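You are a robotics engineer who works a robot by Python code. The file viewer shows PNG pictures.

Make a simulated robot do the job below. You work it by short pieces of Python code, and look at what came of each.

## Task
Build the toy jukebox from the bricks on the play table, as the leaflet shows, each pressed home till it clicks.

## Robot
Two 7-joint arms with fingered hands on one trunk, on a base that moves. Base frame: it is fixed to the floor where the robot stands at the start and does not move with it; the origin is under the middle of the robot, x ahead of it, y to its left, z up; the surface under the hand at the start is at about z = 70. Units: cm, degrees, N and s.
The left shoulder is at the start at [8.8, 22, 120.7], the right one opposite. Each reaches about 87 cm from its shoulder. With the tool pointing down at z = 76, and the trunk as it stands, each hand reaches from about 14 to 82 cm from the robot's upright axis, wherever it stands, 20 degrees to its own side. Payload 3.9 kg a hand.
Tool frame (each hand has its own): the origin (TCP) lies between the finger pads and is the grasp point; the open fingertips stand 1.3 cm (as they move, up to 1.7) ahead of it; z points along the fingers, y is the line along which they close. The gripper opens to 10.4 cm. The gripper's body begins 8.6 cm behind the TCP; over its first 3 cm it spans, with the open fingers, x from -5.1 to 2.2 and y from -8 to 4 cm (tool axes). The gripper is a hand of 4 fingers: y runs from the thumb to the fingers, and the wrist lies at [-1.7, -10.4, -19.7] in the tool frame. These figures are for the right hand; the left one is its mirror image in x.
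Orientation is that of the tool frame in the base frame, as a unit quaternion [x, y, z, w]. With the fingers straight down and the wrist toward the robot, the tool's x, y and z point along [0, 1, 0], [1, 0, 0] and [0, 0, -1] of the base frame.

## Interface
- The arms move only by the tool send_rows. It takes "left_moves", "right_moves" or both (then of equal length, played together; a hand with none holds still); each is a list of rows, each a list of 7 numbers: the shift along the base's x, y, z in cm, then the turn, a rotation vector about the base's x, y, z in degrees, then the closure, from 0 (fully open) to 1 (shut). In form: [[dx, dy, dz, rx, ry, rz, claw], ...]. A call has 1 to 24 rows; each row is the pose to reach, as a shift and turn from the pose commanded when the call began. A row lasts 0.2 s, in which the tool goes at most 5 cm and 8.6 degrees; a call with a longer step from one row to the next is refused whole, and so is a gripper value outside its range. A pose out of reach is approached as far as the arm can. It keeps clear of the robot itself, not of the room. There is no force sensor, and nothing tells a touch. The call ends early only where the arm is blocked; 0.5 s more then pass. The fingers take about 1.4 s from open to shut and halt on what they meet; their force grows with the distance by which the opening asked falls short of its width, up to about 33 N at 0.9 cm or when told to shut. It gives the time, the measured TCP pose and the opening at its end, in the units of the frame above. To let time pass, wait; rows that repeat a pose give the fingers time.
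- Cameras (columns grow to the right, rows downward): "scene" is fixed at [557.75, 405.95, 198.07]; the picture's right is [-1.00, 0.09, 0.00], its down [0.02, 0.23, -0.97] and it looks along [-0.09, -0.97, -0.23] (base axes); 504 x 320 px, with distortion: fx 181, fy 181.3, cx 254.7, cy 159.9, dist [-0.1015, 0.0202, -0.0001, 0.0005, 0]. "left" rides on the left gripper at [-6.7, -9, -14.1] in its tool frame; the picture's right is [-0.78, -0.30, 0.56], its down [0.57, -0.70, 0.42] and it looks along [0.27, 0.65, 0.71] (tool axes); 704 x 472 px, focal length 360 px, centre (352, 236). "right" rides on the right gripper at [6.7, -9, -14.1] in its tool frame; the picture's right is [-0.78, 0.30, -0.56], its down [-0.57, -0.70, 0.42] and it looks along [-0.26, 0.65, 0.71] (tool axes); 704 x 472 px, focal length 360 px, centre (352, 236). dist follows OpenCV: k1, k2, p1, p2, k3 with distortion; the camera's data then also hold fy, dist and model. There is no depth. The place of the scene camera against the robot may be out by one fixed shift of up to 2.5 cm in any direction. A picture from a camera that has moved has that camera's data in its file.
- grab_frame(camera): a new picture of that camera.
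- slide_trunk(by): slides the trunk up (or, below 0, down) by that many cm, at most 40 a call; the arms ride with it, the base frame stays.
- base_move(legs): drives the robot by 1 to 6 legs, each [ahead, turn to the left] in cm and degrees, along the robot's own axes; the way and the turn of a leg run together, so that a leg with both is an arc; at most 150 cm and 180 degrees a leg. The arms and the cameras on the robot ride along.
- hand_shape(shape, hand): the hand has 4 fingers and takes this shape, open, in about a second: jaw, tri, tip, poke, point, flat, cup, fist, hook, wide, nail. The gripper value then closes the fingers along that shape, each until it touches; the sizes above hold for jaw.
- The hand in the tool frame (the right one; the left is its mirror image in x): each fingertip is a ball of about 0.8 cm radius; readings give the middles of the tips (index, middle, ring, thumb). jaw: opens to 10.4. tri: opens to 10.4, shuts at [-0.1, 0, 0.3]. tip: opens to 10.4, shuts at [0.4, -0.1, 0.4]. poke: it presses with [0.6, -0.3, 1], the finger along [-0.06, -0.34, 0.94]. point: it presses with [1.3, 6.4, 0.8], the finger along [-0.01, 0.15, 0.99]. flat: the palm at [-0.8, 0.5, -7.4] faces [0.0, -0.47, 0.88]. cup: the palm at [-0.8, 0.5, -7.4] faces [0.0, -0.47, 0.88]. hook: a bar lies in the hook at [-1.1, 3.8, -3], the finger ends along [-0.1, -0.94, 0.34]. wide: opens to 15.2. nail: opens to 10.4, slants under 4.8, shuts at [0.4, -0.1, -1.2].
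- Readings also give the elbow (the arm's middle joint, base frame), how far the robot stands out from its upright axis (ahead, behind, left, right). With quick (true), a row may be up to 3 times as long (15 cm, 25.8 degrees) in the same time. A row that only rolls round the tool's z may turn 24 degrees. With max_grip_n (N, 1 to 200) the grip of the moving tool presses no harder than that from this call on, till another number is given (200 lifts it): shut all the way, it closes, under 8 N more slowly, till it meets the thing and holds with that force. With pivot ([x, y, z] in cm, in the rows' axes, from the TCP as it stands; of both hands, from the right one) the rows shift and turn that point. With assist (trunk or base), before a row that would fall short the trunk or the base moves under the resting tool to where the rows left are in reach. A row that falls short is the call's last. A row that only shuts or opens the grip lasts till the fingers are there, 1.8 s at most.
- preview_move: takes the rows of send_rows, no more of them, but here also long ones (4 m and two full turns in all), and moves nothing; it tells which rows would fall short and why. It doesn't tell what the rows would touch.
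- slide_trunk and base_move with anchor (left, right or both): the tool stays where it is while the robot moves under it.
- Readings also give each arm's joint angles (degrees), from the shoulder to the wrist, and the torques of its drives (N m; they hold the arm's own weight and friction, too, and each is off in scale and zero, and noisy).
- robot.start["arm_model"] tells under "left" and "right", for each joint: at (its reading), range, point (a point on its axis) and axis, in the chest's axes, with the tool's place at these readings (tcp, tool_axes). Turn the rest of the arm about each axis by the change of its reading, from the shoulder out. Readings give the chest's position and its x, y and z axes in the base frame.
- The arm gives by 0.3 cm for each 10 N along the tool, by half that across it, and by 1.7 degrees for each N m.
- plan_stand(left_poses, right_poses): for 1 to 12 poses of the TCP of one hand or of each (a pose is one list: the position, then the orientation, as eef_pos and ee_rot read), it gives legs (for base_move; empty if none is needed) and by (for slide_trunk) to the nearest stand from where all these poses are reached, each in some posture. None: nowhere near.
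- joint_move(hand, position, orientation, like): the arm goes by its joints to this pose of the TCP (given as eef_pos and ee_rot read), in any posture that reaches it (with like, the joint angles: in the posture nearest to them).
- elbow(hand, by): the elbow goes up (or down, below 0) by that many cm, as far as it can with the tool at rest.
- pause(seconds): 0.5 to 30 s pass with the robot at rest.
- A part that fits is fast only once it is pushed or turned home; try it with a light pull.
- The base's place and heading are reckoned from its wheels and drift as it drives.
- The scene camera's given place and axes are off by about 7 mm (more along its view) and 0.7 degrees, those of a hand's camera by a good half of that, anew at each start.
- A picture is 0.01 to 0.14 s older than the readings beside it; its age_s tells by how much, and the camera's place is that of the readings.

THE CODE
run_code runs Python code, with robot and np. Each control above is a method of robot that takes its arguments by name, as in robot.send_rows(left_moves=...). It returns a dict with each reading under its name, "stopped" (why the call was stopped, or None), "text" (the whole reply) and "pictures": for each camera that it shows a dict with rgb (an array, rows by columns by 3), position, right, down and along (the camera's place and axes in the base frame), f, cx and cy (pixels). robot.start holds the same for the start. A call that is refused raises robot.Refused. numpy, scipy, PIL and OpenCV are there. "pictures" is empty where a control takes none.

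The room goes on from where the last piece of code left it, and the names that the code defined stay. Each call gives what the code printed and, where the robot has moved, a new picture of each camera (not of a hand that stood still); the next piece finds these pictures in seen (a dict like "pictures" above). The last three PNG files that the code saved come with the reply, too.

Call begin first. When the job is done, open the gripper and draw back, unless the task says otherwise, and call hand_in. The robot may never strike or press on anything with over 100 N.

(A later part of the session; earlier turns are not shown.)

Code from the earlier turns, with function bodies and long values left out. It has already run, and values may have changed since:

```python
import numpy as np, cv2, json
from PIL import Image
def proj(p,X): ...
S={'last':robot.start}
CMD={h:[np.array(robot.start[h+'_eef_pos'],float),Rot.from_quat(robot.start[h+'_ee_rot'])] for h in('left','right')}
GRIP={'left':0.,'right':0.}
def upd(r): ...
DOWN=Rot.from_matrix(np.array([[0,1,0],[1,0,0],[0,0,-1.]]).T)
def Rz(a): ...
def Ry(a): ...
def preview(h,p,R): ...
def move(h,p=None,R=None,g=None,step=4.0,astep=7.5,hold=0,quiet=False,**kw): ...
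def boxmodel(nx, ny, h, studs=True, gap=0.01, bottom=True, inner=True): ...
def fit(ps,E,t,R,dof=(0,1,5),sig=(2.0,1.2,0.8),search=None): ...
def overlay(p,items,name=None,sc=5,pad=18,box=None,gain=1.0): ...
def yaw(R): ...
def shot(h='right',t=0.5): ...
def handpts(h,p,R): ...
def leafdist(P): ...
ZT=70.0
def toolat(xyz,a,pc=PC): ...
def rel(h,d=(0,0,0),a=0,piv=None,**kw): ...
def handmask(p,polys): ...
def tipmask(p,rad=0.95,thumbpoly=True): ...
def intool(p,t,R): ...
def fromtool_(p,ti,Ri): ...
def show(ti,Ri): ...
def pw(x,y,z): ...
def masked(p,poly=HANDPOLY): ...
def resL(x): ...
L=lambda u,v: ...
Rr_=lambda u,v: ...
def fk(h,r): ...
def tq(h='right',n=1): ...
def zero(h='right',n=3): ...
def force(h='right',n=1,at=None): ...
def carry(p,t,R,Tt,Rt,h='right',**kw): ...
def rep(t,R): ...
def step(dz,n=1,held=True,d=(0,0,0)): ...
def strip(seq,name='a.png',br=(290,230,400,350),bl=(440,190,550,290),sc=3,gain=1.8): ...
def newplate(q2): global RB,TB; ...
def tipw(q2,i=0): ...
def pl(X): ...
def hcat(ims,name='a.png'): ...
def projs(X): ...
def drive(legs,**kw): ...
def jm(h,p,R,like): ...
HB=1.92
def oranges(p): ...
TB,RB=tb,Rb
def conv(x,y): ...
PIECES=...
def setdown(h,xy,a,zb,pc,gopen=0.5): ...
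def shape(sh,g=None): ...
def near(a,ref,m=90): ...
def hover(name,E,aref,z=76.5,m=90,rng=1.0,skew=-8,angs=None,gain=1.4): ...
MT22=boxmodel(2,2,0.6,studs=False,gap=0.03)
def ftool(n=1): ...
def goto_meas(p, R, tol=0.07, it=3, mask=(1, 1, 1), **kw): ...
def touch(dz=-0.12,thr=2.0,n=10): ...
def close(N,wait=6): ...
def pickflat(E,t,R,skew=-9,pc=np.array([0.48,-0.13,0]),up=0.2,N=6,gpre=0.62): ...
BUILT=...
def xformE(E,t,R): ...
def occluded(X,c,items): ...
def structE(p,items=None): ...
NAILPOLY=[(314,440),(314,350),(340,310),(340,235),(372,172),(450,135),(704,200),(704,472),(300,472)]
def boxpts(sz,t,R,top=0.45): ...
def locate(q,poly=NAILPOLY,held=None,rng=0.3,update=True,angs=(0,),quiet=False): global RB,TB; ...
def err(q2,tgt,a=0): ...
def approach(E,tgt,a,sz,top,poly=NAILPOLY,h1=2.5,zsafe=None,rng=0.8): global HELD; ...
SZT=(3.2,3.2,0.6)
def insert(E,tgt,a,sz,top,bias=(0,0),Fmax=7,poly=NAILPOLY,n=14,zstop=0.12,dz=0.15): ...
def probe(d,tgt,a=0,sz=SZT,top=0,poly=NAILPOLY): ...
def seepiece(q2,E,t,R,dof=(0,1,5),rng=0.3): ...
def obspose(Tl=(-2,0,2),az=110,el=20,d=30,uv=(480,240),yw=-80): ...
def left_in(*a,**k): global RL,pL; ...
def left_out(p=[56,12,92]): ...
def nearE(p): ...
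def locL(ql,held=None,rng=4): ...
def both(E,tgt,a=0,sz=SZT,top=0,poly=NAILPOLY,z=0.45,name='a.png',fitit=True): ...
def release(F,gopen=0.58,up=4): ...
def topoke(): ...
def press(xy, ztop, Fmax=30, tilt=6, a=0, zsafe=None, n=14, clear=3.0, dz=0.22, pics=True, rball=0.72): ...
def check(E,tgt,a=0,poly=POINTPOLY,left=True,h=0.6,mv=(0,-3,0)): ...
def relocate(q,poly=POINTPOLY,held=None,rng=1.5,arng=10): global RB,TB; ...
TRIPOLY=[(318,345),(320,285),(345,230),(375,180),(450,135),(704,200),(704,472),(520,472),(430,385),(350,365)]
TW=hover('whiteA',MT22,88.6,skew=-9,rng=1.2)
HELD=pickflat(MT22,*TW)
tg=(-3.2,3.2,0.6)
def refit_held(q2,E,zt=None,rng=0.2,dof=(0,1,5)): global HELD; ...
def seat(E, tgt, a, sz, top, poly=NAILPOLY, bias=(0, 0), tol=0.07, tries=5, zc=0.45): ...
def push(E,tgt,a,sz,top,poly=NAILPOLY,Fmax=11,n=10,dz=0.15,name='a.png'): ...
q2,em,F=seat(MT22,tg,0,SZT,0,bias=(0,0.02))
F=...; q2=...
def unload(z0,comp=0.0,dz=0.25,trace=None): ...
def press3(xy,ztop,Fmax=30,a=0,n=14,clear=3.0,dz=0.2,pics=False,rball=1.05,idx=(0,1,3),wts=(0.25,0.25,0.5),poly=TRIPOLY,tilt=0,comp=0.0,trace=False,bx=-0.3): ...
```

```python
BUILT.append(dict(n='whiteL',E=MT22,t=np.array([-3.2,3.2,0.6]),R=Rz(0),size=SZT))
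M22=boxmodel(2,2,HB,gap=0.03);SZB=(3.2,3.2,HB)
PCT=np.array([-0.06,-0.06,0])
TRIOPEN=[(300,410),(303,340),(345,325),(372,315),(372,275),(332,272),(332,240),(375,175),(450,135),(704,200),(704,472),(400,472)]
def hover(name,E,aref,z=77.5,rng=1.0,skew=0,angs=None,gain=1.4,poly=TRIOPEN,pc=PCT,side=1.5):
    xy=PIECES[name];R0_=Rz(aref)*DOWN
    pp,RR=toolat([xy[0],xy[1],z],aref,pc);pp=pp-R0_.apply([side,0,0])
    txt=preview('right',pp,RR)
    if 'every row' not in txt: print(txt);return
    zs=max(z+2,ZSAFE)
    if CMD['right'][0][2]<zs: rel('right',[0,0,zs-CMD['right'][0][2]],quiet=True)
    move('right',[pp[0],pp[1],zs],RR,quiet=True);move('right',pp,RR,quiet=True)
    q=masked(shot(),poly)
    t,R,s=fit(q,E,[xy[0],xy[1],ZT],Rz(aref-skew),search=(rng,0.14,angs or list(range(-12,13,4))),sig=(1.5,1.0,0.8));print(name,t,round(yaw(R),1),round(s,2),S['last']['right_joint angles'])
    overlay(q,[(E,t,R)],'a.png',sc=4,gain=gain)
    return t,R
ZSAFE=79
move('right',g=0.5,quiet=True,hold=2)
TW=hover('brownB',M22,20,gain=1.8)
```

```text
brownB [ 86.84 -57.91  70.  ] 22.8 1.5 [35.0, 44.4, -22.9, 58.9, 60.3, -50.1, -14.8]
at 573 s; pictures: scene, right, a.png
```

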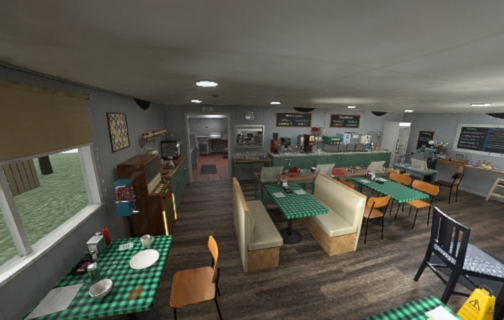

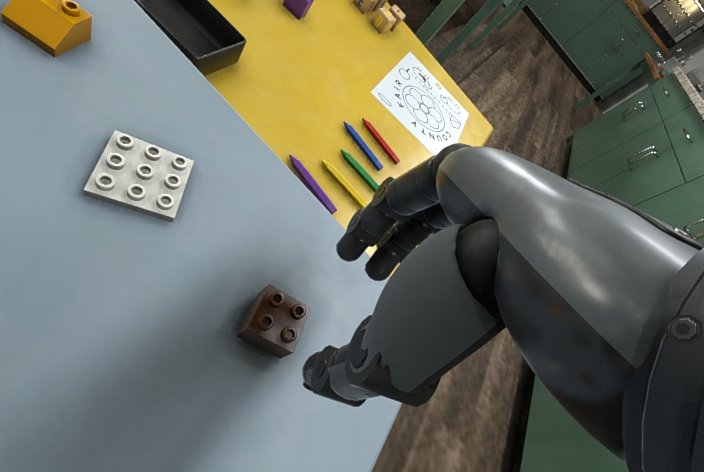

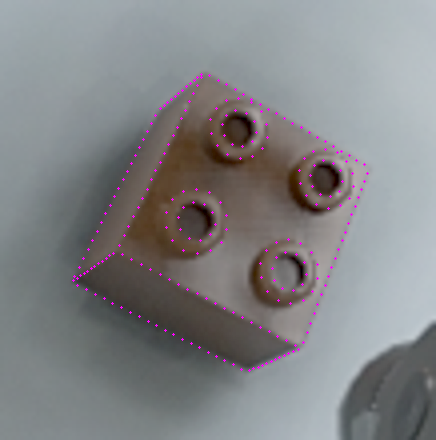

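```python
TRIHOLD=[(312,400),(313,335),(335,322),(362,322),(374,300),(386,265),(400,245),(440,215),(450,135),(704,200),(704,472),(400,472)]
def tipmask(p,rad=0.95,thumbpoly=True):
    if S['last']['right_shape']=='nail':
        tt,Rt=p['ftool'];m=np.zeros((472,704),np.uint8)
        for i in(0,3):
            X=tt+Rt.apply(p['tips'][i]);u=proj(p,X);z=(X-p['position'])@p['along']
            cv2.circle(m,(int(u[0]),int(u[1])),int(rad*360/z),1,-1)
        cv2.fillPoly(m,[np.array([(325,345),(362,335),(372,300),(385,270),(410,240),(704,200),(704,472),(315,472)],np.int32)],1);p['mask']=m>0
    else: p['mask']=handmask(p,[TRIHOLD])
def pickbrick(E,t,R,skew=0,pc=PCT,hb=1.4,N=15,gpre=0.6,offs=(0,0,0),lift=3.2):
    def pose_(t,R,dz=0): return toolat(t+R.apply(offs)+[0,0,hb+0.37+dz],yaw(R)+skew,pc)
    pp,RR=pose_(t,R,0.5);off=ftool()[0]-CMD['right'][0]
    move('right',pp-off+[0,0,2.5],RR,quiet=True,step=2);move('right',pp-off,RR,quiet=True,step=1.3)
    q=shot();tipmask(q);t,R,s=fit(q,E,t,R,search=(0.4,0.1,[0]),sig=(1.2,0.8));print('in tool',show(*intool(q,t,R)),round(s,2))
    pp,RR=pose_(t,R);move('right',CMD['right'][0]+pp-q['ftool'][0],RR,quiet=True,hold=1)
    if gpre: move('right',g=gpre,quiet=True,hold=2)
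    q0=shot(t=0);tipmask(q0);t,R,s=fit(q0,E,t,R,sig=(1.2,0.8));print('before',show(*intool(q0,t,R)),round(s,2))
    close(N)
    q1=shot(t=0);tipmask(q1);t1,R1,s=fit(q1,E,t,R,search=(0.3,0.1,[-3,0,3]),sig=(1.2,0.8));print('gripped',show(*intool(q1,t1,R1)),round(s,2))
    rel('right',[0,0,lift],step=1.1,quiet=True)
    q2=shot();tipmask(q2);ti,Ri=intool(q1,t1,R1);t2,R2,s=fit(q2,E,*fromtool_(q2,ti,Ri),dof=(0,1,5),sig=(1.2,0.8));print('lifted',show(*intool(q2,t2,R2)),round(s,2),S['last']['right_opening'])
    t3,R3,s=fit(q2,E,t2,R2,dof=range(6),sig=(1.0,0.8));print('6dof  ',show(*intool(q2,t3,R3)),round(s,2))
    ims=[]
    for q,a,b in((q1,t1,R1),(q2,t2,R2)):
        u=proj(q,b.apply(E[:,:3])+a);box=(int(u[:,0].min()-15),int(u[:,1].min()-15),int(u[:,0].max()+15),int(u[:,1].max()+15))
        ims.append(overlay(q,[(E,a,b)],sc=min(4.5,600/(box[2]-box[0])),box=box,gain=1.6))
    hcat(ims,'b.png')
    return intool(q2,t2,R2)
HELD=pickbrick(M22,*TW)
```

```text
in tool pos [-0.02  0.13  2.16] rot(hand axes fwd,left,up) [ 0.5  -0.1  -0.01] 1.52
before pos [-0.05  0.13  1.74] rot(hand axes fwd,left,up) [0.46 0.01 0.  ] 1.59
closed 2.87 [0.88, 2.08, 0.42] [0.01, -2.24, 0.18]
gripped pos [-0.03 -0.06  1.73] rot(hand axes fwd,left,up) [ 0.46  0.02 -2.39] 1.56
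lifted pos [-0.03 -0.06  1.73] rot(hand axes fwd,left,up) [ 0.46  0.02 -2.17] 1.81 2.87
6dof   pos [-0.11  0.04  1.87] rot(hand axes fwd,left,up) [-0.3  -0.07 -2.11] 1.85
at 581 s; pictures: scene, right, b.png
```

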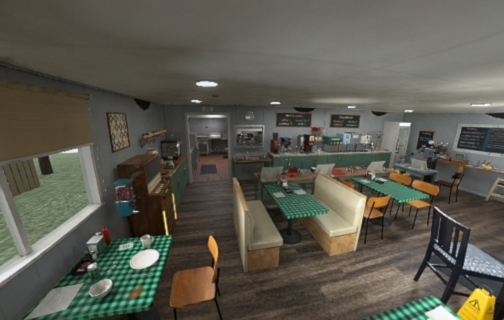

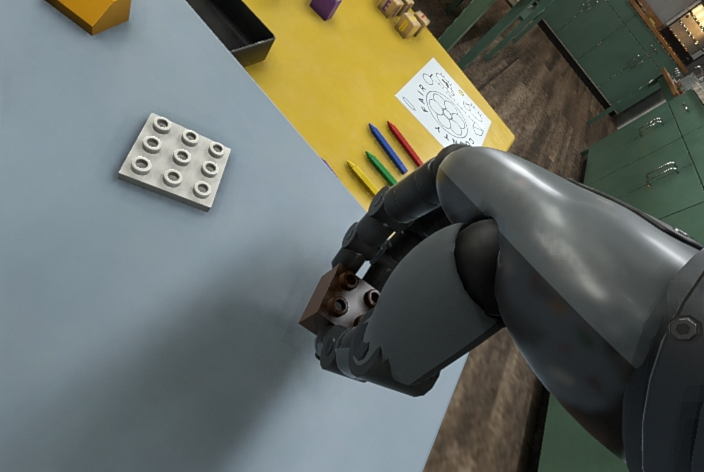

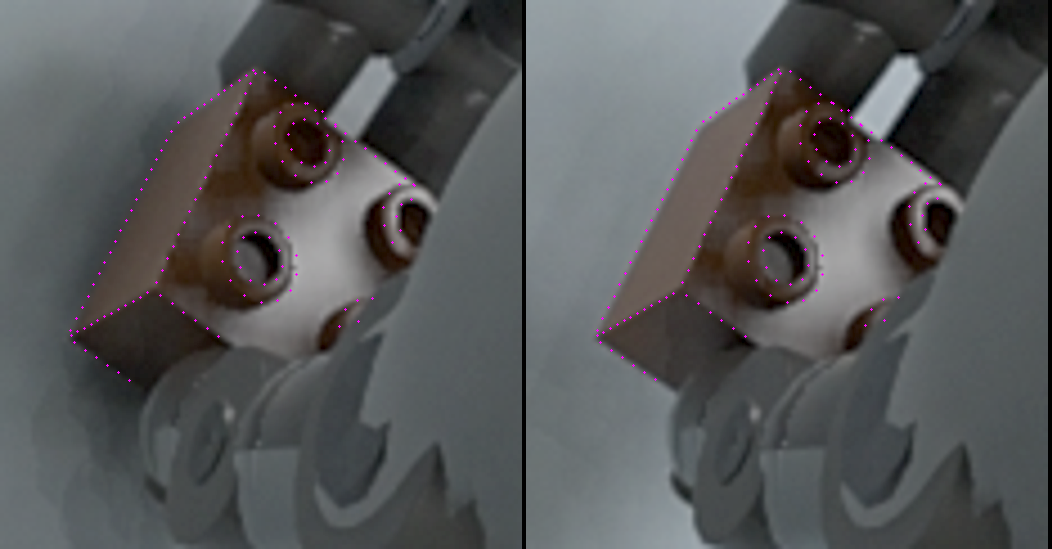

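```python
TRIBIG=[(312,400),(313,335),(330,300),(330,255),(345,225),(375,180),(450,135),(704,200),(704,472),(400,472)]
tg=(0,-3.2,0.6)
q2=approach(M22,tg,0,SZB,0.45,poly=TRIBIG);Image.open('a.png').save('b.png')
if q2['score']>1.4:
    q2,em,F=seat(M22,tg,0,SZB,0.45,poly=TRIBIG,bias=(0.02,0))
    if np.abs(em).max()<0.1: q2,F=push(M22,tg,0,SZB,0.45,poly=TRIBIG,Fmax=16)
```

```text
plate d [-0.13  0.02 -0.03] 0.01 score 1.84 err [ 0.09 -0.01  2.89] [-0.03  0.28  0.24] [-24.1, 39.4, -19.8, 128.0, -0.1, -61.5, 46.0]
  plate d [ 0.01 -0.04 -0.  ] -0.1 score 1.88 err [ 0.03 -0.09  1.11] [-0.1  -0.28 -0.28]
  plate d [0.04 0.02 0.08] 0.01 score 1.86 err [0.04 0.01 0.8 ] [-0.08 -0.29 -0.28]
touch: pred [0.02 0.03 0.4 ] seen [-0.03  0.03  0.4 ] yaw 0.4 F 2.8 sc 1.86/1.28
4N pred(+0.01,+0.02,0.37) seen z 0.34 (1.32) op 2.63
6N pred(+0.02,+0.03,0.34) seen z 0.31 (1.34) op 2.63
9N pred(+0.04,+0.05,0.29) seen z 0.27 (1.29) op 2.64
11N pred(+0.04,+0.05,0.27) seen z 0.25 (1.23) op 2.69
13N pred(+0.05,+0.08,0.25) seen z 0.25 (1.18) op 2.71
18N pred(+0.05,+0.09,0.24) seen z 0.22 (1.20) op 2.74
at 594 s; pictures: scene, right, b.png, a.png
```

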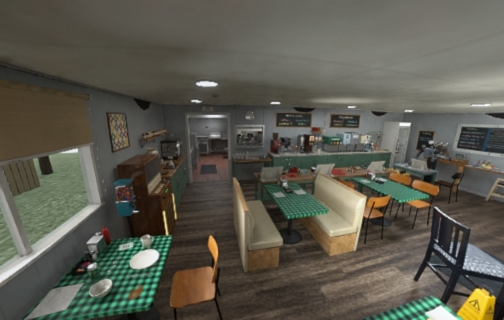

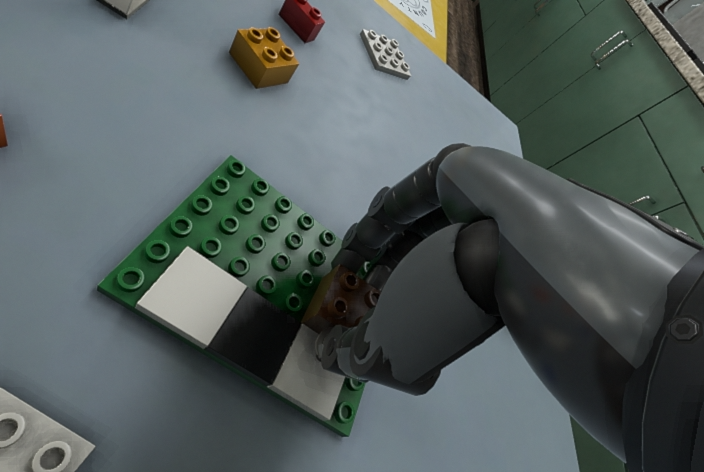

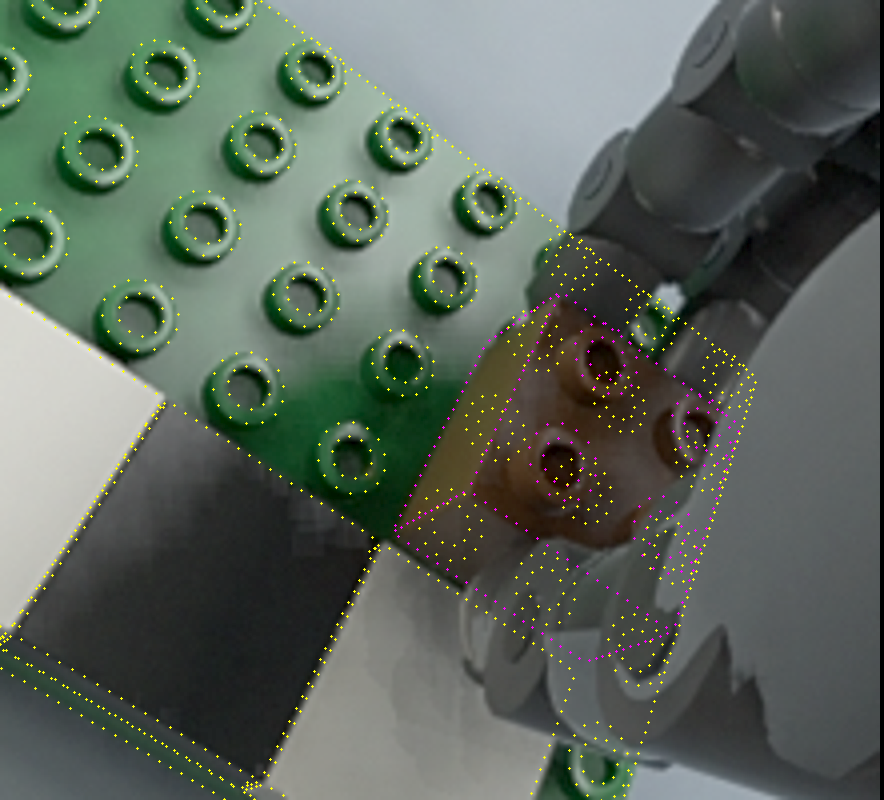

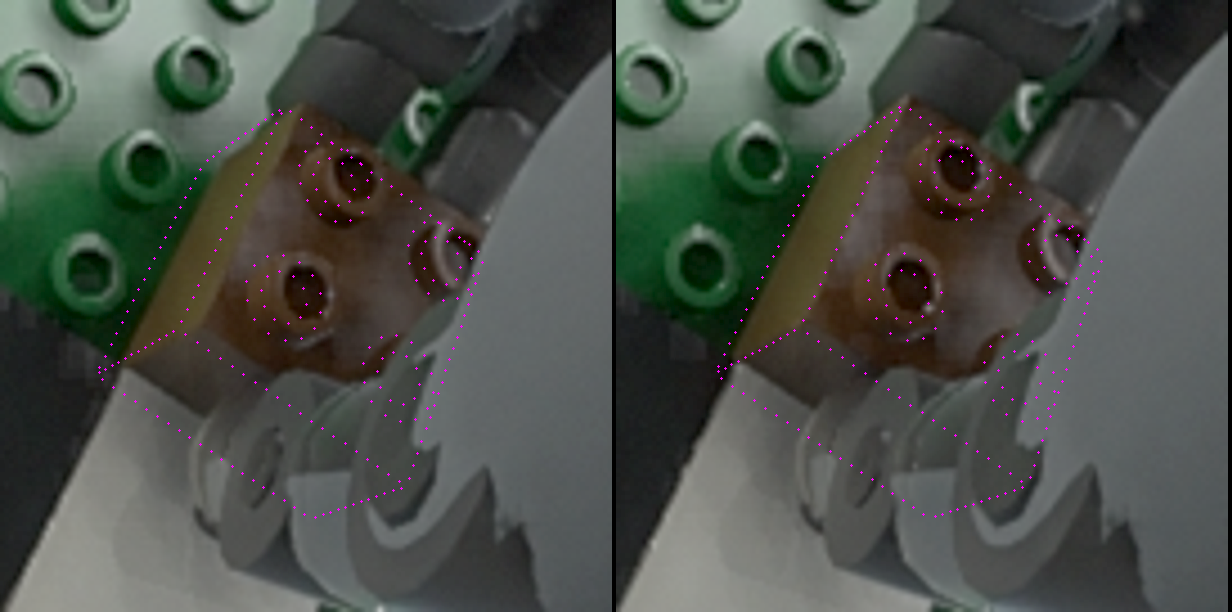

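```python
def release(F,gopen=0.55,up=4):
    if F[2]>3: unload(CMD['right'][0][2]+min(1.2,(F[2]-1.5)*0.055))
    move('right',g=gopen,quiet=True,hold=3)
    rel('right',[0,0,2],step=0.7,quiet=True);rel('right',[0,0,up-2],step=2,quiet=True)
def add(n,E,tg,a,sz,**k): BUILT.append(dict(n=n,E=E,t=np.array(tg,float),R=Rz(a),size=sz,**k))
release(F,up=3.5)
move('right',g=0.96,quiet=True,hold=2,max_grip_n=200)
add('brownR',M22,tg,0,SZB)
seq=press3(tg[:2],tg[2]+HB+0.45,rball=0.75,bx=-0.1)
check(M22,tg,poly=TRIPOLY,left=False,mv=(0,-3,0),h=1.2)
```

```text
-0N z+0.40 (+0.0,+0.0) | 4N z+0.34 (+0.1,-0.0) | 6N z+0.24 (+0.1,-0.1) | 8N z+0.23 (+0.2,-0.1) | 12N z+0.17 (+0.2,-0.1) | 16N z+0.14 (+0.2,-0.1) | 19N z+0.16 (+0.2,-0.1) | 22N z+0.14 (+0.3,-0.1) | 26N z+0.14 (+0.2,-0.1) | 30N z+0.14 (+0.2,-0.1) | 32N z+0.11 (+0.2,-0.1) | tips [[0.8, 0.91, 0.39], [-1.11, 0.96, 0.39], [0.0, -1.25, 0.31]] plate moved [0.03 0.  ]
  plate d [ 0.06 -0.18  0.02] 0.5 score 1.75 height over home (right) -0.01 1.56
at 619 s; pictures: scene, right, a.png
```

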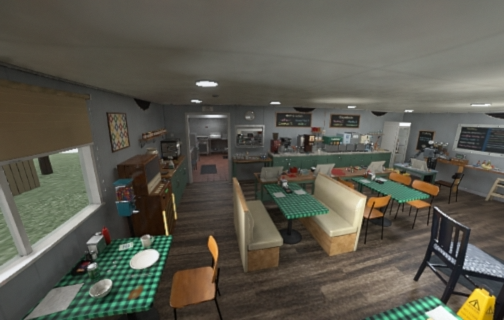

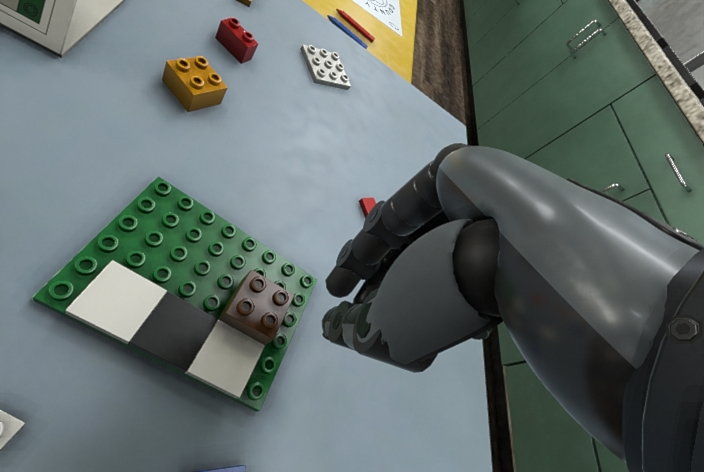

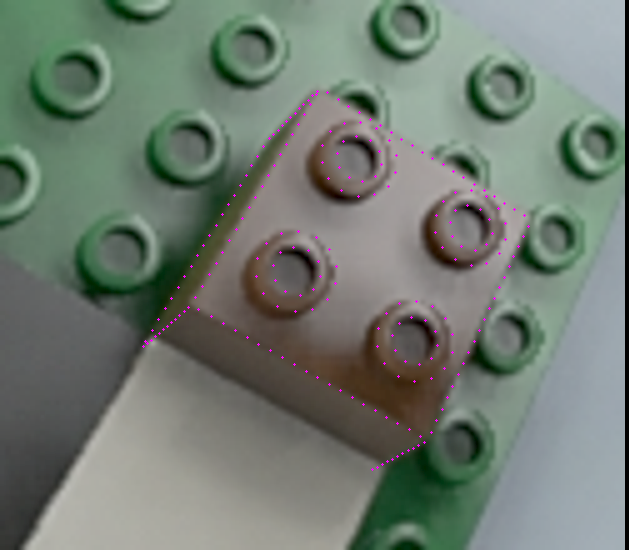

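```python
move('right',g=0.5,quiet=True,hold=2)
TW=hover('yelB',M22,-28)
```

```text
yelB [ 72.01 -37.56  70.  ] -26.9 1.61 [10.8, 21.2, -30.8, 101.9, -11.1, -86.2, 69.1]
at 624 s; pictures: scene, right, a.png
```

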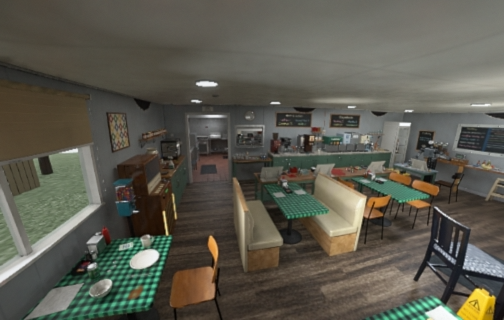

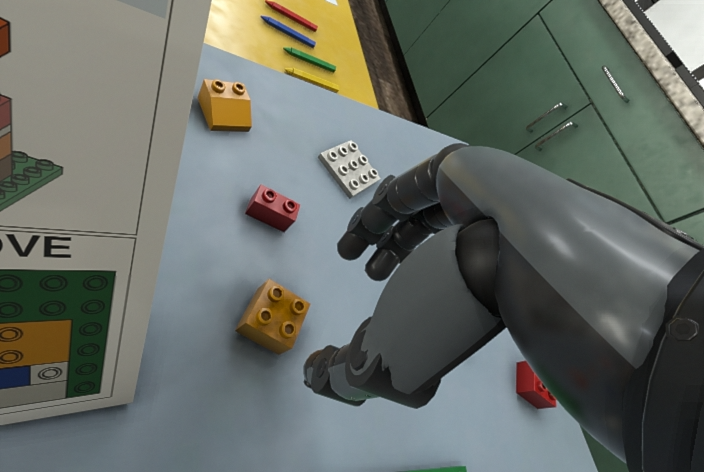

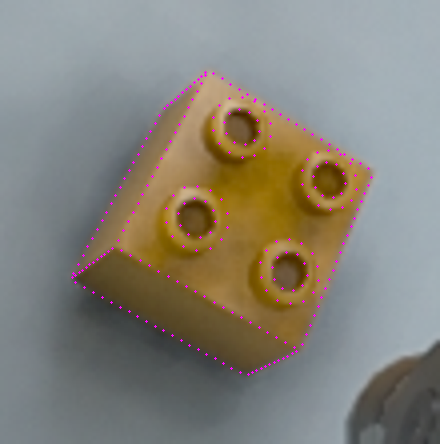

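```python
def approach(E,tgt,a,sz,top,poly=NAILPOLY,h1=2.5,zsafe=None,rng=0.8,side=(0,0),bias=(0,0),name='a.png'):
    tgt=np.array(tgt,float);held=(*HELD[:2],sz,top);sd=np.array([side[0],side[1],0.]);bs=np.array([bias[0],bias[1],0.])
    Rt=RB*Rz(a)*HELD[1].inv();pt=pw(*(tgt+sd))+[0,0,0.45+h1]-Rt.apply(HELD[0])
    zs=max(zsafe or 0,pt[2]+1.5,ZSAFE)
    txt=preview('right',pt,Rt)
    if 'every row' not in txt: print(txt)
    if CMD['right'][0][2]<zs: rel('right',[0,0,zs-CMD['right'][0][2]],step=2.5,quiet=True)
    r=move('right',[pt[0],pt[1],max(zs,CMD['right'][0][2])],Rt,step=3,quiet=True)
    assert not r.get('fail')
    move('right',pt,Rt,step=2,quiet=True)
    q2=locate(shot(),poly,held,rng=rng,angs=(-1.5,0,1.5));t,R=refit_held(q2,E);e,ea,t,R=err(q2,tgt,a);print('err',e,ea,S['last']['right_joint angles'])
    if q2['score']<1.4: overlay(q2,[(q2['E'],TB,RB)],name,sc=3,gain=1.5);return q2
    carry(q2,t,R,pw(*(tgt+sd))+[0,0,0.45+0.6],RB*Rz(a),step=0.8,quiet=True)
    for k in range(4):
        q2=locate(shot(),poly,held,quiet=True);e,ea,t,R=err(q2,tgt,a);print('err',e,ea,round(q2['score'],2))
        if np.abs(e[:2]-bs[:2]).max()<0.06 and abs(ea[2])<0.7: break
        if k<3: carry(q2,t,R,pw(*(tgt+bs))+[0,0,0.45+0.4],RB*Rz(a),step=0.3,quiet=True)
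    qq=q2.copy();qq['mask']=None
    hcat([overlay(qq,[(E,t,R),(q2['E'],TB,RB)],sc=3,box=(200,190,420,420),gain=1.5)],name)
    return q2
def place(E,tg,a,sz,top=0.45,poly=TRIBIG,side=(0,0),bias=(0,0),Fmax=16,**k):
    q2=approach(E,tg,a,sz,top,poly=poly,side=side,bias=bias,name='c.png',**k)
    if q2['score']<1.4: return None
    q2,em,F=seat(E,tg,a,sz,top,poly=poly,bias=bias)
    if np.abs(em).max()>=0.11: print('not centred');return None
    q2,F=push(E,tg,a,sz,top,poly=poly,Fmax=Fmax);return F
HELD=pickbrick(M22,*TW)
tg=(0,0,0.6)
F=place(M22,tg,0,SZB,side=(0.1,0.45),bias=(0.02,0.03))
```

```text
in tool pos [-0.04 -0.18  2.1 ] rot(hand axes fwd,left,up) [0.32 0.12 0.55] 1.54
before pos [-0.05  0.09  1.82] rot(hand axes fwd,left,up) [ 0.36  0.19 -0.52] 1.51
closed 2.69 [0.94, 2.1, 0.47] [0.07, -2.23, 0.23]
gripped pos [-0.05 -0.1   1.82] rot(hand axes fwd,left,up) [ 0.36  0.19 -1.68] 1.58
lifted pos [-0.06 -0.09  1.82] rot(hand axes fwd,left,up) [ 0.36  0.19 -1.67] 1.72 2.69
6dof   pos [-0.15  0.04  1.98] rot(hand axes fwd,left,up) [-0.34 -0.44 -1.57] 1.74
  plate d [-0.07  0.1   0.08] -0.0 score 1.65 held pos [-0.06 -0.1   1.82] rot(hand axes fwd,left,up) [ 0.36  0.19 -1.66] 1.8
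err [0.15 0.37 2.88] [-0.32  0.04 -0.19] [-19.7, 38.3, -25.9, 127.3, -4.9, -65.3, 50.8]
err [0.2  0.49 0.94] [0.   0.01 0.12] 1.59
err [-0.08 -0.    0.8 ] [0.08 0.03 0.19] 1.71
err [-0.08  0.01  0.81] [ 0.04  0.12 -0.33] 1.7
err [0.09 0.01 0.93] [-0.1   0.01  0.17] 1.7
touch: pred [ 0.03 -0.    0.29] seen [ 0.06 -0.01  0.29] yaw 0.6 F 4.2 sc 1.70/1.64
7N pred(+0.04,+0.00,0.26) seen z 0.34 (1.65) op 2.70
7N pred(+0.04,+0.00,0.25) seen z 0.34 (1.64) op 2.70
11N pred(+0.05,+0.02,0.20) seen z 0.29 (1.63) op 2.68
12N pred(+0.07,+0.04,0.16) seen z 0.24 (1.53) op 2.69
14N pred(+0.08,+0.05,0.14) seen z 0.23 (1.47) op 2.69
18N pred(+0.10,+0.07,0.14) seen z 0.22 (1.43) op 2.71
at 647 s; pictures: scene, right, b.png, c.png, a.png
```

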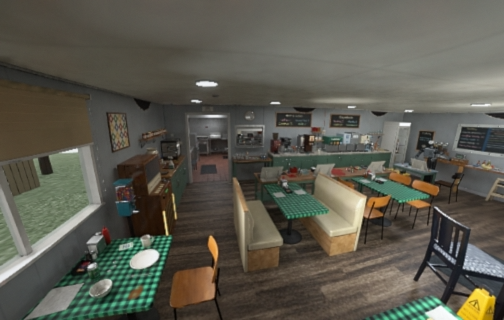

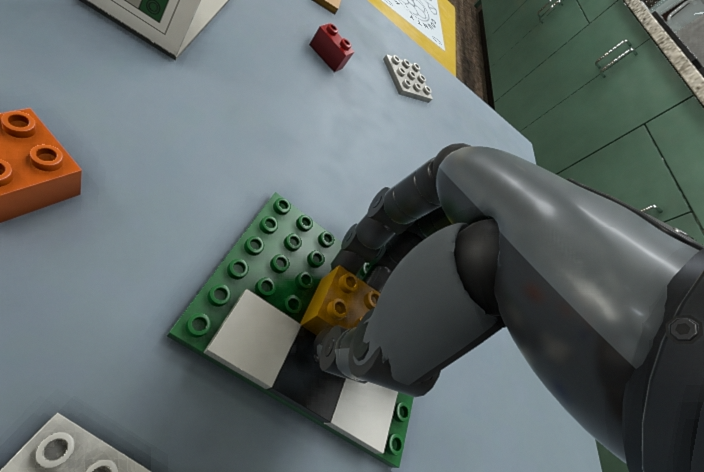

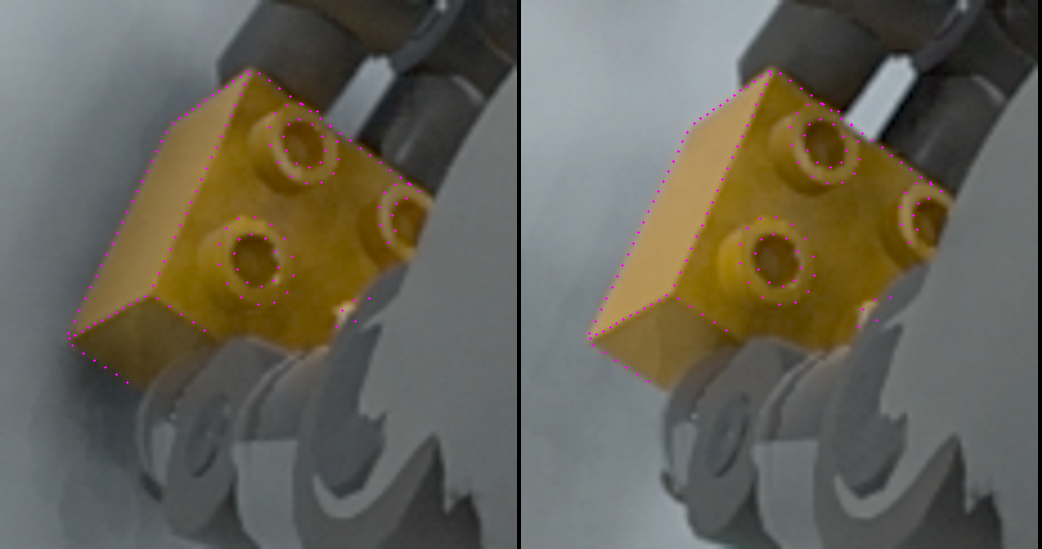

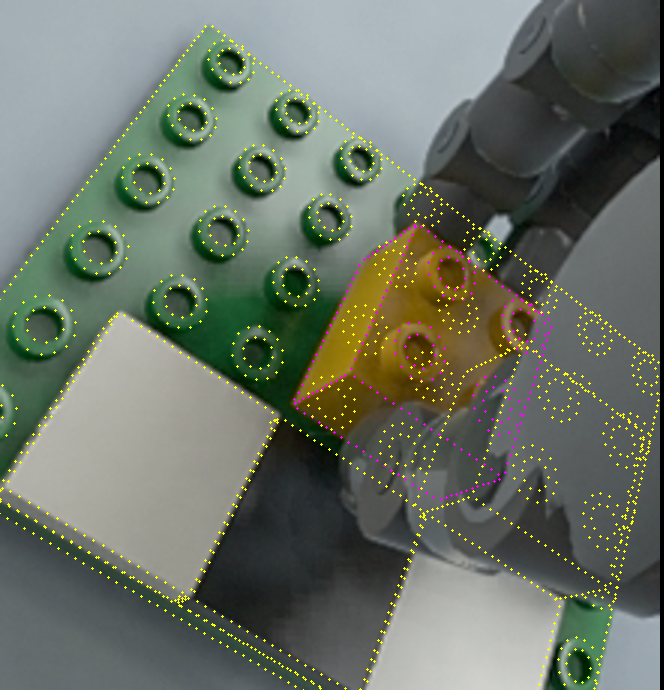

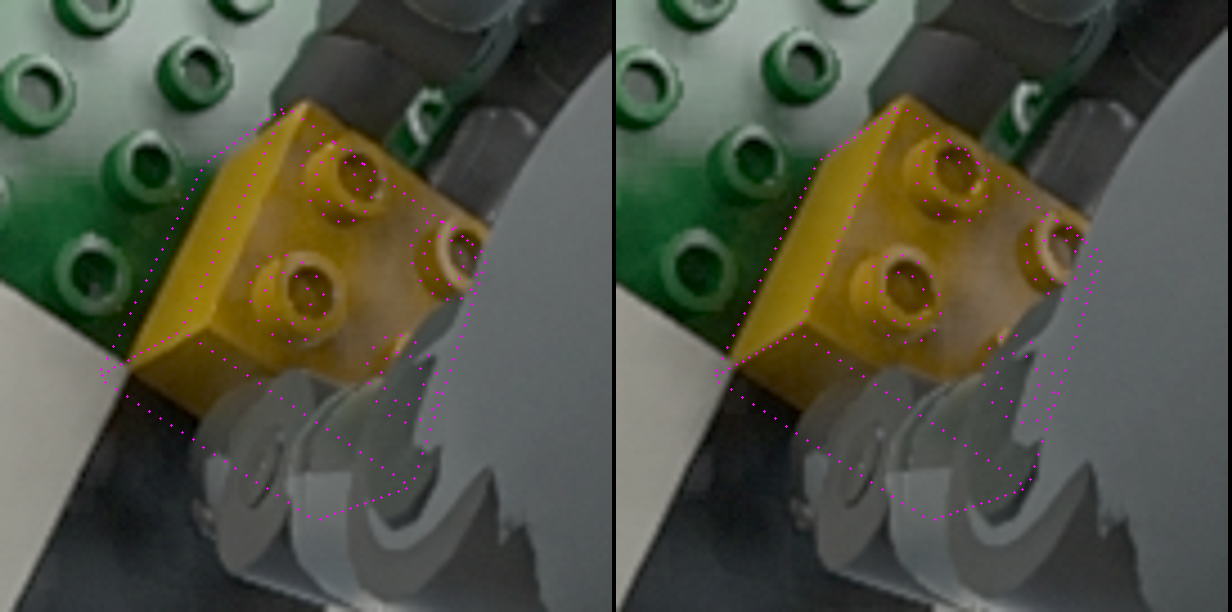

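```python
def finish(n,E,tg,a,sz,F,ztop=None,xy=None,mv=(0,-3,0),**k):
    release(F,up=3.5)
    if S['last']['right_shape']!='tri': rel('right',[0,0,1.5],quiet=True);shape('tri',0.96)
    else: move('right',g=0.96,quiet=True,hold=2,max_grip_n=200)
    add(n,E,tg,a,sz)
    kk=dict(rball=0.85,bx=-0.15);kk.update(k)
    press3(xy or tg[:2],ztop or tg[2]+sz[2]+0.45,**kk)
    check(E,tg,a,poly=TRIPOLY,left=False,mv=mv,h=sz[2]*0.6);Image.open('a.png').save('c.png')
finish('yel1',M22,tg,0,SZB,F)
move('right',g=0.5,quiet=True,hold=2)
TW=hover('brownA',M22,52,gain=1.8)
```

```text
-1N z+0.46 (-0.2,+0.0) | -0N z+0.26 (-0.2,-0.0) | 4N z+0.23 (-0.2,+0.0) | 7N z+0.20 (-0.1,+0.0) | 8N z+0.11 (+0.0,-0.0) | 13N z+0.12 (-0.0,-0.0) | 16N z+0.11 (-0.0,+0.0) | 19N z+0.06 (-0.0,-0.0) | 22N z+0.04 (+0.1,+0.0) | 26N z+0.01 (+0.1,+0.0) | 28N z-0.03 (+0.0,+0.1) | 32N z+0.01 (-0.0,+0.0) | tips [[0.62, 0.8, 0.36], [-1.05, 0.81, 0.39], [-0.06, -1.14, 0.24]] plate moved [0.04 0.02]
  plate d [ 0.06 -0.02  0.07] -0.11 score 1.81 height over home (right) -0.02 1.87
brownA [ 42.84 -15.4   70.  ] 51.5 1.71 [1.0, 28.2, -65.8, 128.8, -3.9, -69.6, 26.6]
at 677 s; pictures: scene, right, c.png, a.png
```

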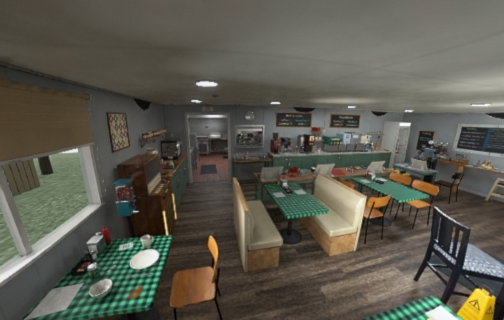

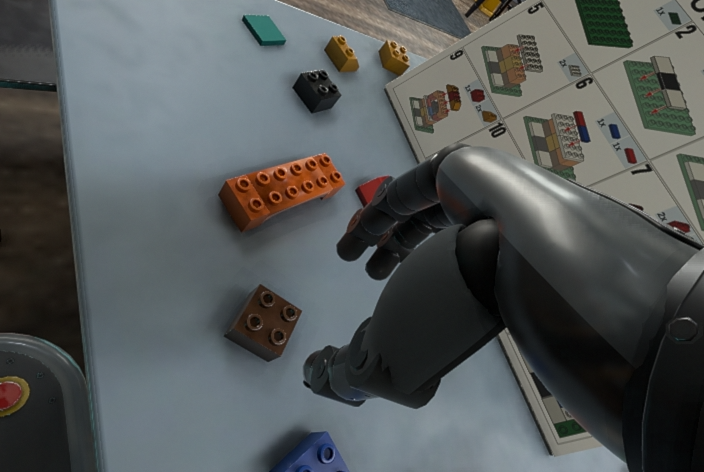

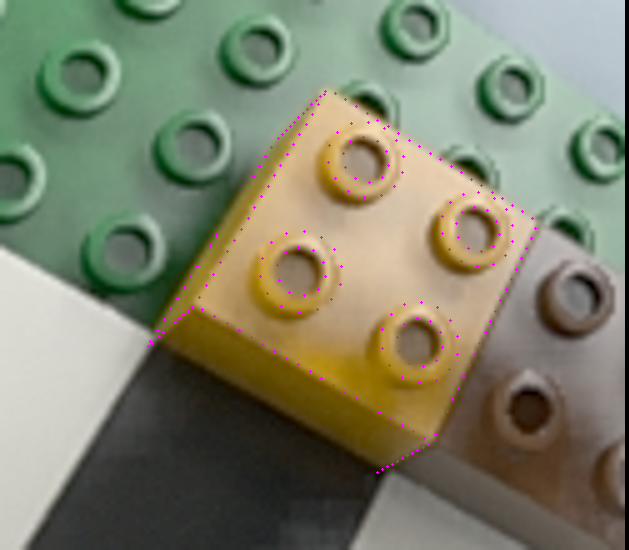

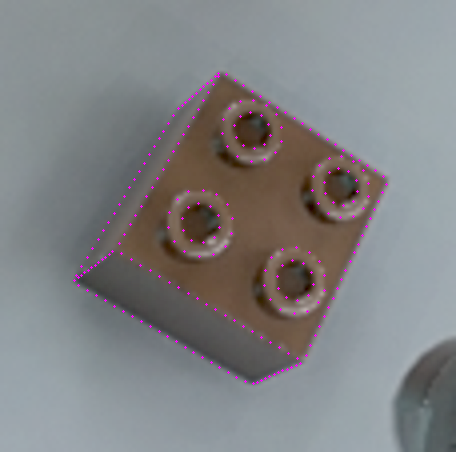

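```python
import os
def clean(*keep):
    for f in('a.png','b.png','c.png'):
        if f not in keep and os.path.exists(f): os.remove(f)
LASTZ={}
_push=push
def push(E,tgt,a,sz,top,poly=NAILPOLY,Fmax=11,n=10,dz=0.15,name='a.png'):
    tgt=np.array(tgt,float);seq=[];zs=[]
    for k in range(n):
        rel('right',[0,0,-dz],quiet=True,hold=1);F=force();q2=locate(shot(t=0),poly,(*HELD[:2],sz,top),rng=0.2,quiet=True);seq.append(q2)
        e,ea,t,R=err(q2,tgt,a);qq=q2.copy();tipmask(qq)
        b=max([fit(qq,E,pw(*tgt)+[0,0,z],RB*Rz(a),dof=(2,),sig=(0.8,)) for z in(0.05,0.25,0.45)],key=lambda r:r[2]);zs.append(b[0][2]-pw(*tgt)[2])
        print('%.0fN (%+.2f,%+.2f,%.2f) z%.2f'%(F[2],*e,zs[-1]),end=' | ')
        if F[2]>Fmax: break
    print('op',S['last']['right_opening']);LASTZ['z']=zs[-1]
    q=seq[-1];qq=q.copy();qq['mask']=None;u=proj(q,pw(*tgt)+[0,0,sz[2]/2+0.2]);w=int(max(sz[:2])*12+30)
    overlay(qq,[(E,pw(*tgt),RB*Rz(a))],name,sc=4*68/w,box=(int(u[0]-w),int(u[1]-w),int(u[0]+w),int(u[1]+w)),gain=1.5)
    return q2,F
def brick(n,E,TW,tg,sz=SZB,side=(0,0.45),bias=(0,0.03),a=0,pk={},fk_={}):
    global HELD
    HELD=pickbrick(E,*TW,**pk)
    F=place(E,tg,a,sz,side=side,bias=bias)
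    if F is not None and LASTZ['z']<0.3:
        finish(n,E,tg,a,sz,F,**fk_);clean('c.png');return True
    return F
ok=brick('brownL',M22,TW,(0,3.2,0.6),side=(0.1,0.45),bias=(0.02,0.03))
```

```text
in tool pos [-0.04  0.03  2.48] rot(hand axes fwd,left,up) [ 0.41 -0.21 -0.41] 1.57
before pos [-0.04 -0.09  1.68] rot(hand axes fwd,left,up) [ 0.43 -0.16  0.6 ] 1.45
closed 2.71 [0.86, 2.02, 0.38] [-0.01, -2.29, 0.19]
gripped pos [-0.08 -0.16  1.67] rot(hand axes fwd,left,up) [ 0.43 -0.17  1.77] 1.43
lifted pos [-0.09 -0.17  1.67] rot(hand axes fwd,left,up) [ 0.43 -0.17  0.89] 1.62 2.71
6dof   pos [-0.14 -0.05  1.76] rot(hand axes fwd,left,up) [-0.15 -1.74  1.32] 1.67
  plate d [ 0.23 -0.12 -0.2 ] 0.56 score 1.48 held pos [-0.05 -0.14  1.67] rot(hand axes fwd,left,up) [ 0.43 -0.16  0.49] 1.51
err [-0.19  0.42  3.08] [-0.25  0.28 -0.7 ] [-15.9, 33.9, -30.5, 125.4, -9.4, -70.2, 53.7]
err [0.21 0.52 0.8 ] [ 0.23 -0.04  0.29] 1.45
err [-0.02  0.    0.89] [-0.27  0.06 -0.26] 1.52
touch: pred [-0.    0.05  0.4 ] seen [0.   0.05 0.4 ] yaw 0.3 F 2.9 sc 1.51/1.37
4N (-0.00,+0.04,0.37) z0.33 | 6N (+0.01,+0.05,0.34) z0.32 | 9N (+0.02,+0.05,0.32) z0.30 | 14N (+0.01,+0.08,0.35) z0.30 | 16N (+0.01,+0.09,0.34) z0.30 | 16N (+0.03,+0.09,0.32) z0.27 | op 2.52
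-0N z+0.52 (-0.2,-0.1) | -0N z+0.34 (-0.2,-0.1) | 3N z+0.27 (-0.2,-0.1) | 7N z+0.21 (-0.1,-0.1) | 10N z+0.15 (-0.1,-0.1) | 12N z+0.04 (+0.1,-0.1) | 15N z-0.05 (+0.1,-0.1) | 17N z-0.04 (+0.1,-0.1) | 22N z-0.05 (+0.1,-0.2) | 22N z-0.01 (+0.1,-0.1) | 28N z-0.03 (+0.1,-0.1) | 31N z-0.04 (+0.1,-0.1) | tips [[0.78, 0.87, 0.47], [-1.06, 0.98, 0.42], [-0.05, -1.07, 0.4]] plate moved [ 0.04 -0.05]
  plate d [-0.02  0.13  0.16] 0.11 score 1.66 height over home (right) 0.18 1.51
at 723 s; pictures: scene, right, c.png
```

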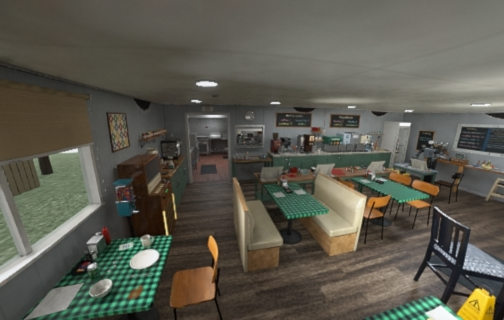

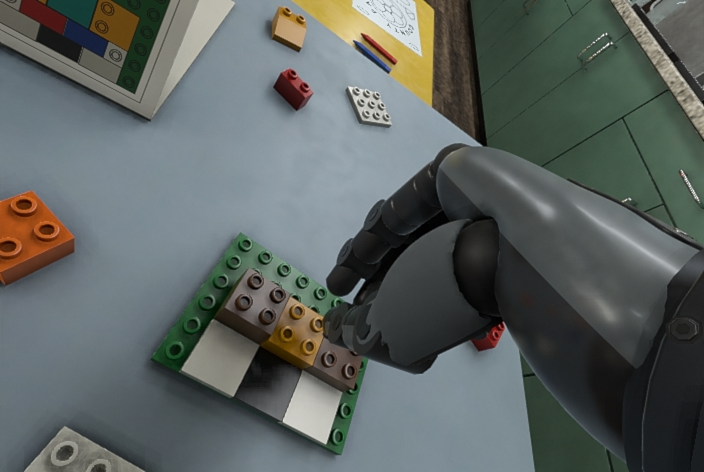

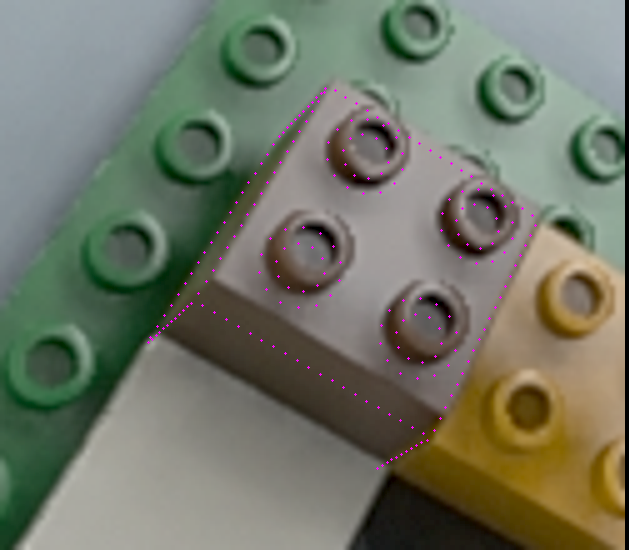

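```python
tg=(0,3.2,0.6)
seq=press3((-0.75,3.2),2.97,rball=0.8,bx=0,idx=(0,1),wts=(0.5,0.5),Fmax=26)
check(M22,tg,poly=TRIPOLY,left=False,mv=(0,-3,0),h=1.2)
```

```text
-0N z+0.45 (-0.0,+0.0) | 3N z+0.27 (-0.0,-0.1) | 6N z+0.26 (-0.0,-0.1) | 6N z+0.21 (-0.1,-0.0) | 7N z+0.12 (-0.1,+0.0) | 11N z+0.04 (-0.1,+0.0) | 15N z+0.04 (-0.1,+0.0) | 17N z-0.08 (-0.0,-0.0) | 23N z-0.08 (-0.0,-0.0) | 24N z-0.01 (-0.1,-0.0) | 27N z-0.07 (-0.0,-0.0) | tips [[0.82, 0.83, 0.44], [-1.1, 1.02, 0.41]] plate moved [-0.05 -0.08]
  plate d [ 0.1  -0.    0.18] -0.07 score 1.77 height over home (right) -0.04 1.71
at 740 s; pictures: scene, right, a.png
```

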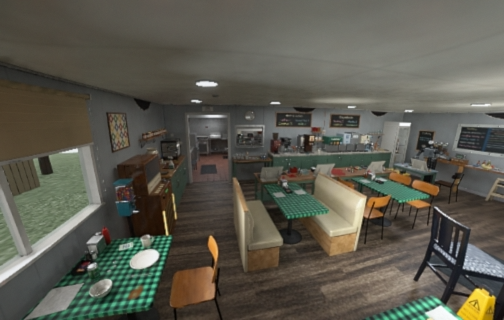

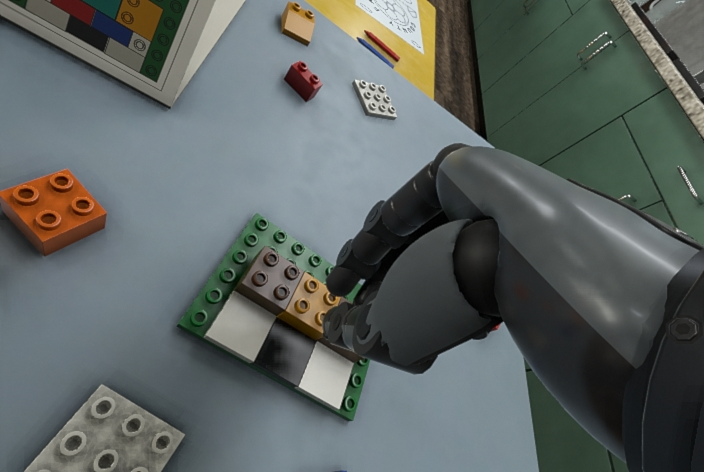

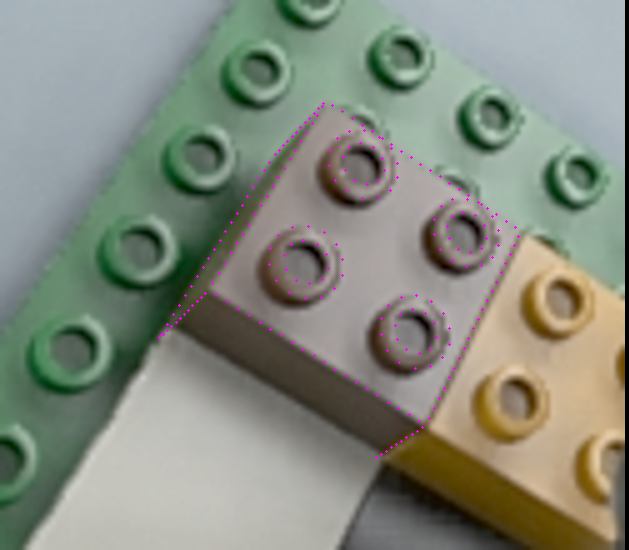

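```python
rel('right',[0,0,4],quiet=True)
r=upd(robot.hand_shape(shape='tri',hand='left'));GRIP['left']=0
PCTL=np.array([0.06,-0.06,0])
def lhover(name,E,aref,z=78,rng=1.0):
    xy=PIECES[name];pp,RR=toolat([xy[0],xy[1],z],aref,PCTL);pp=pp+RR.apply([1.5,0,0])
    txt=preview('left',pp,RR);H=handpts('left',pp,RR);print('leaf',leafdist(H).round(1))
    if 'every row' not in txt: print(txt);return
    move('left',pp+[0,0,3],RR,g=0.5,quiet=True);move('left',pp,RR,quiet=True)
    q=shot('left');t,R,s=fit(q,E,[xy[0],xy[1],ZT],Rz(aref),search=(rng,0.14,list(range(-12,13,4))),sig=(1.5,1.0));print(name,t,round(yaw(R),1),round(s,2))
    overlay(q,[(E,t,R)],'a.png',sc=4,gain=1.4);return t,R,q
TL_=lhover('yelA',M22,-4)
```

```text
leaf 3.0
yelA [66.36 16.66 70.  ] -7.1 1.66
at 746 s; pictures: scene, right, left, a.png
```

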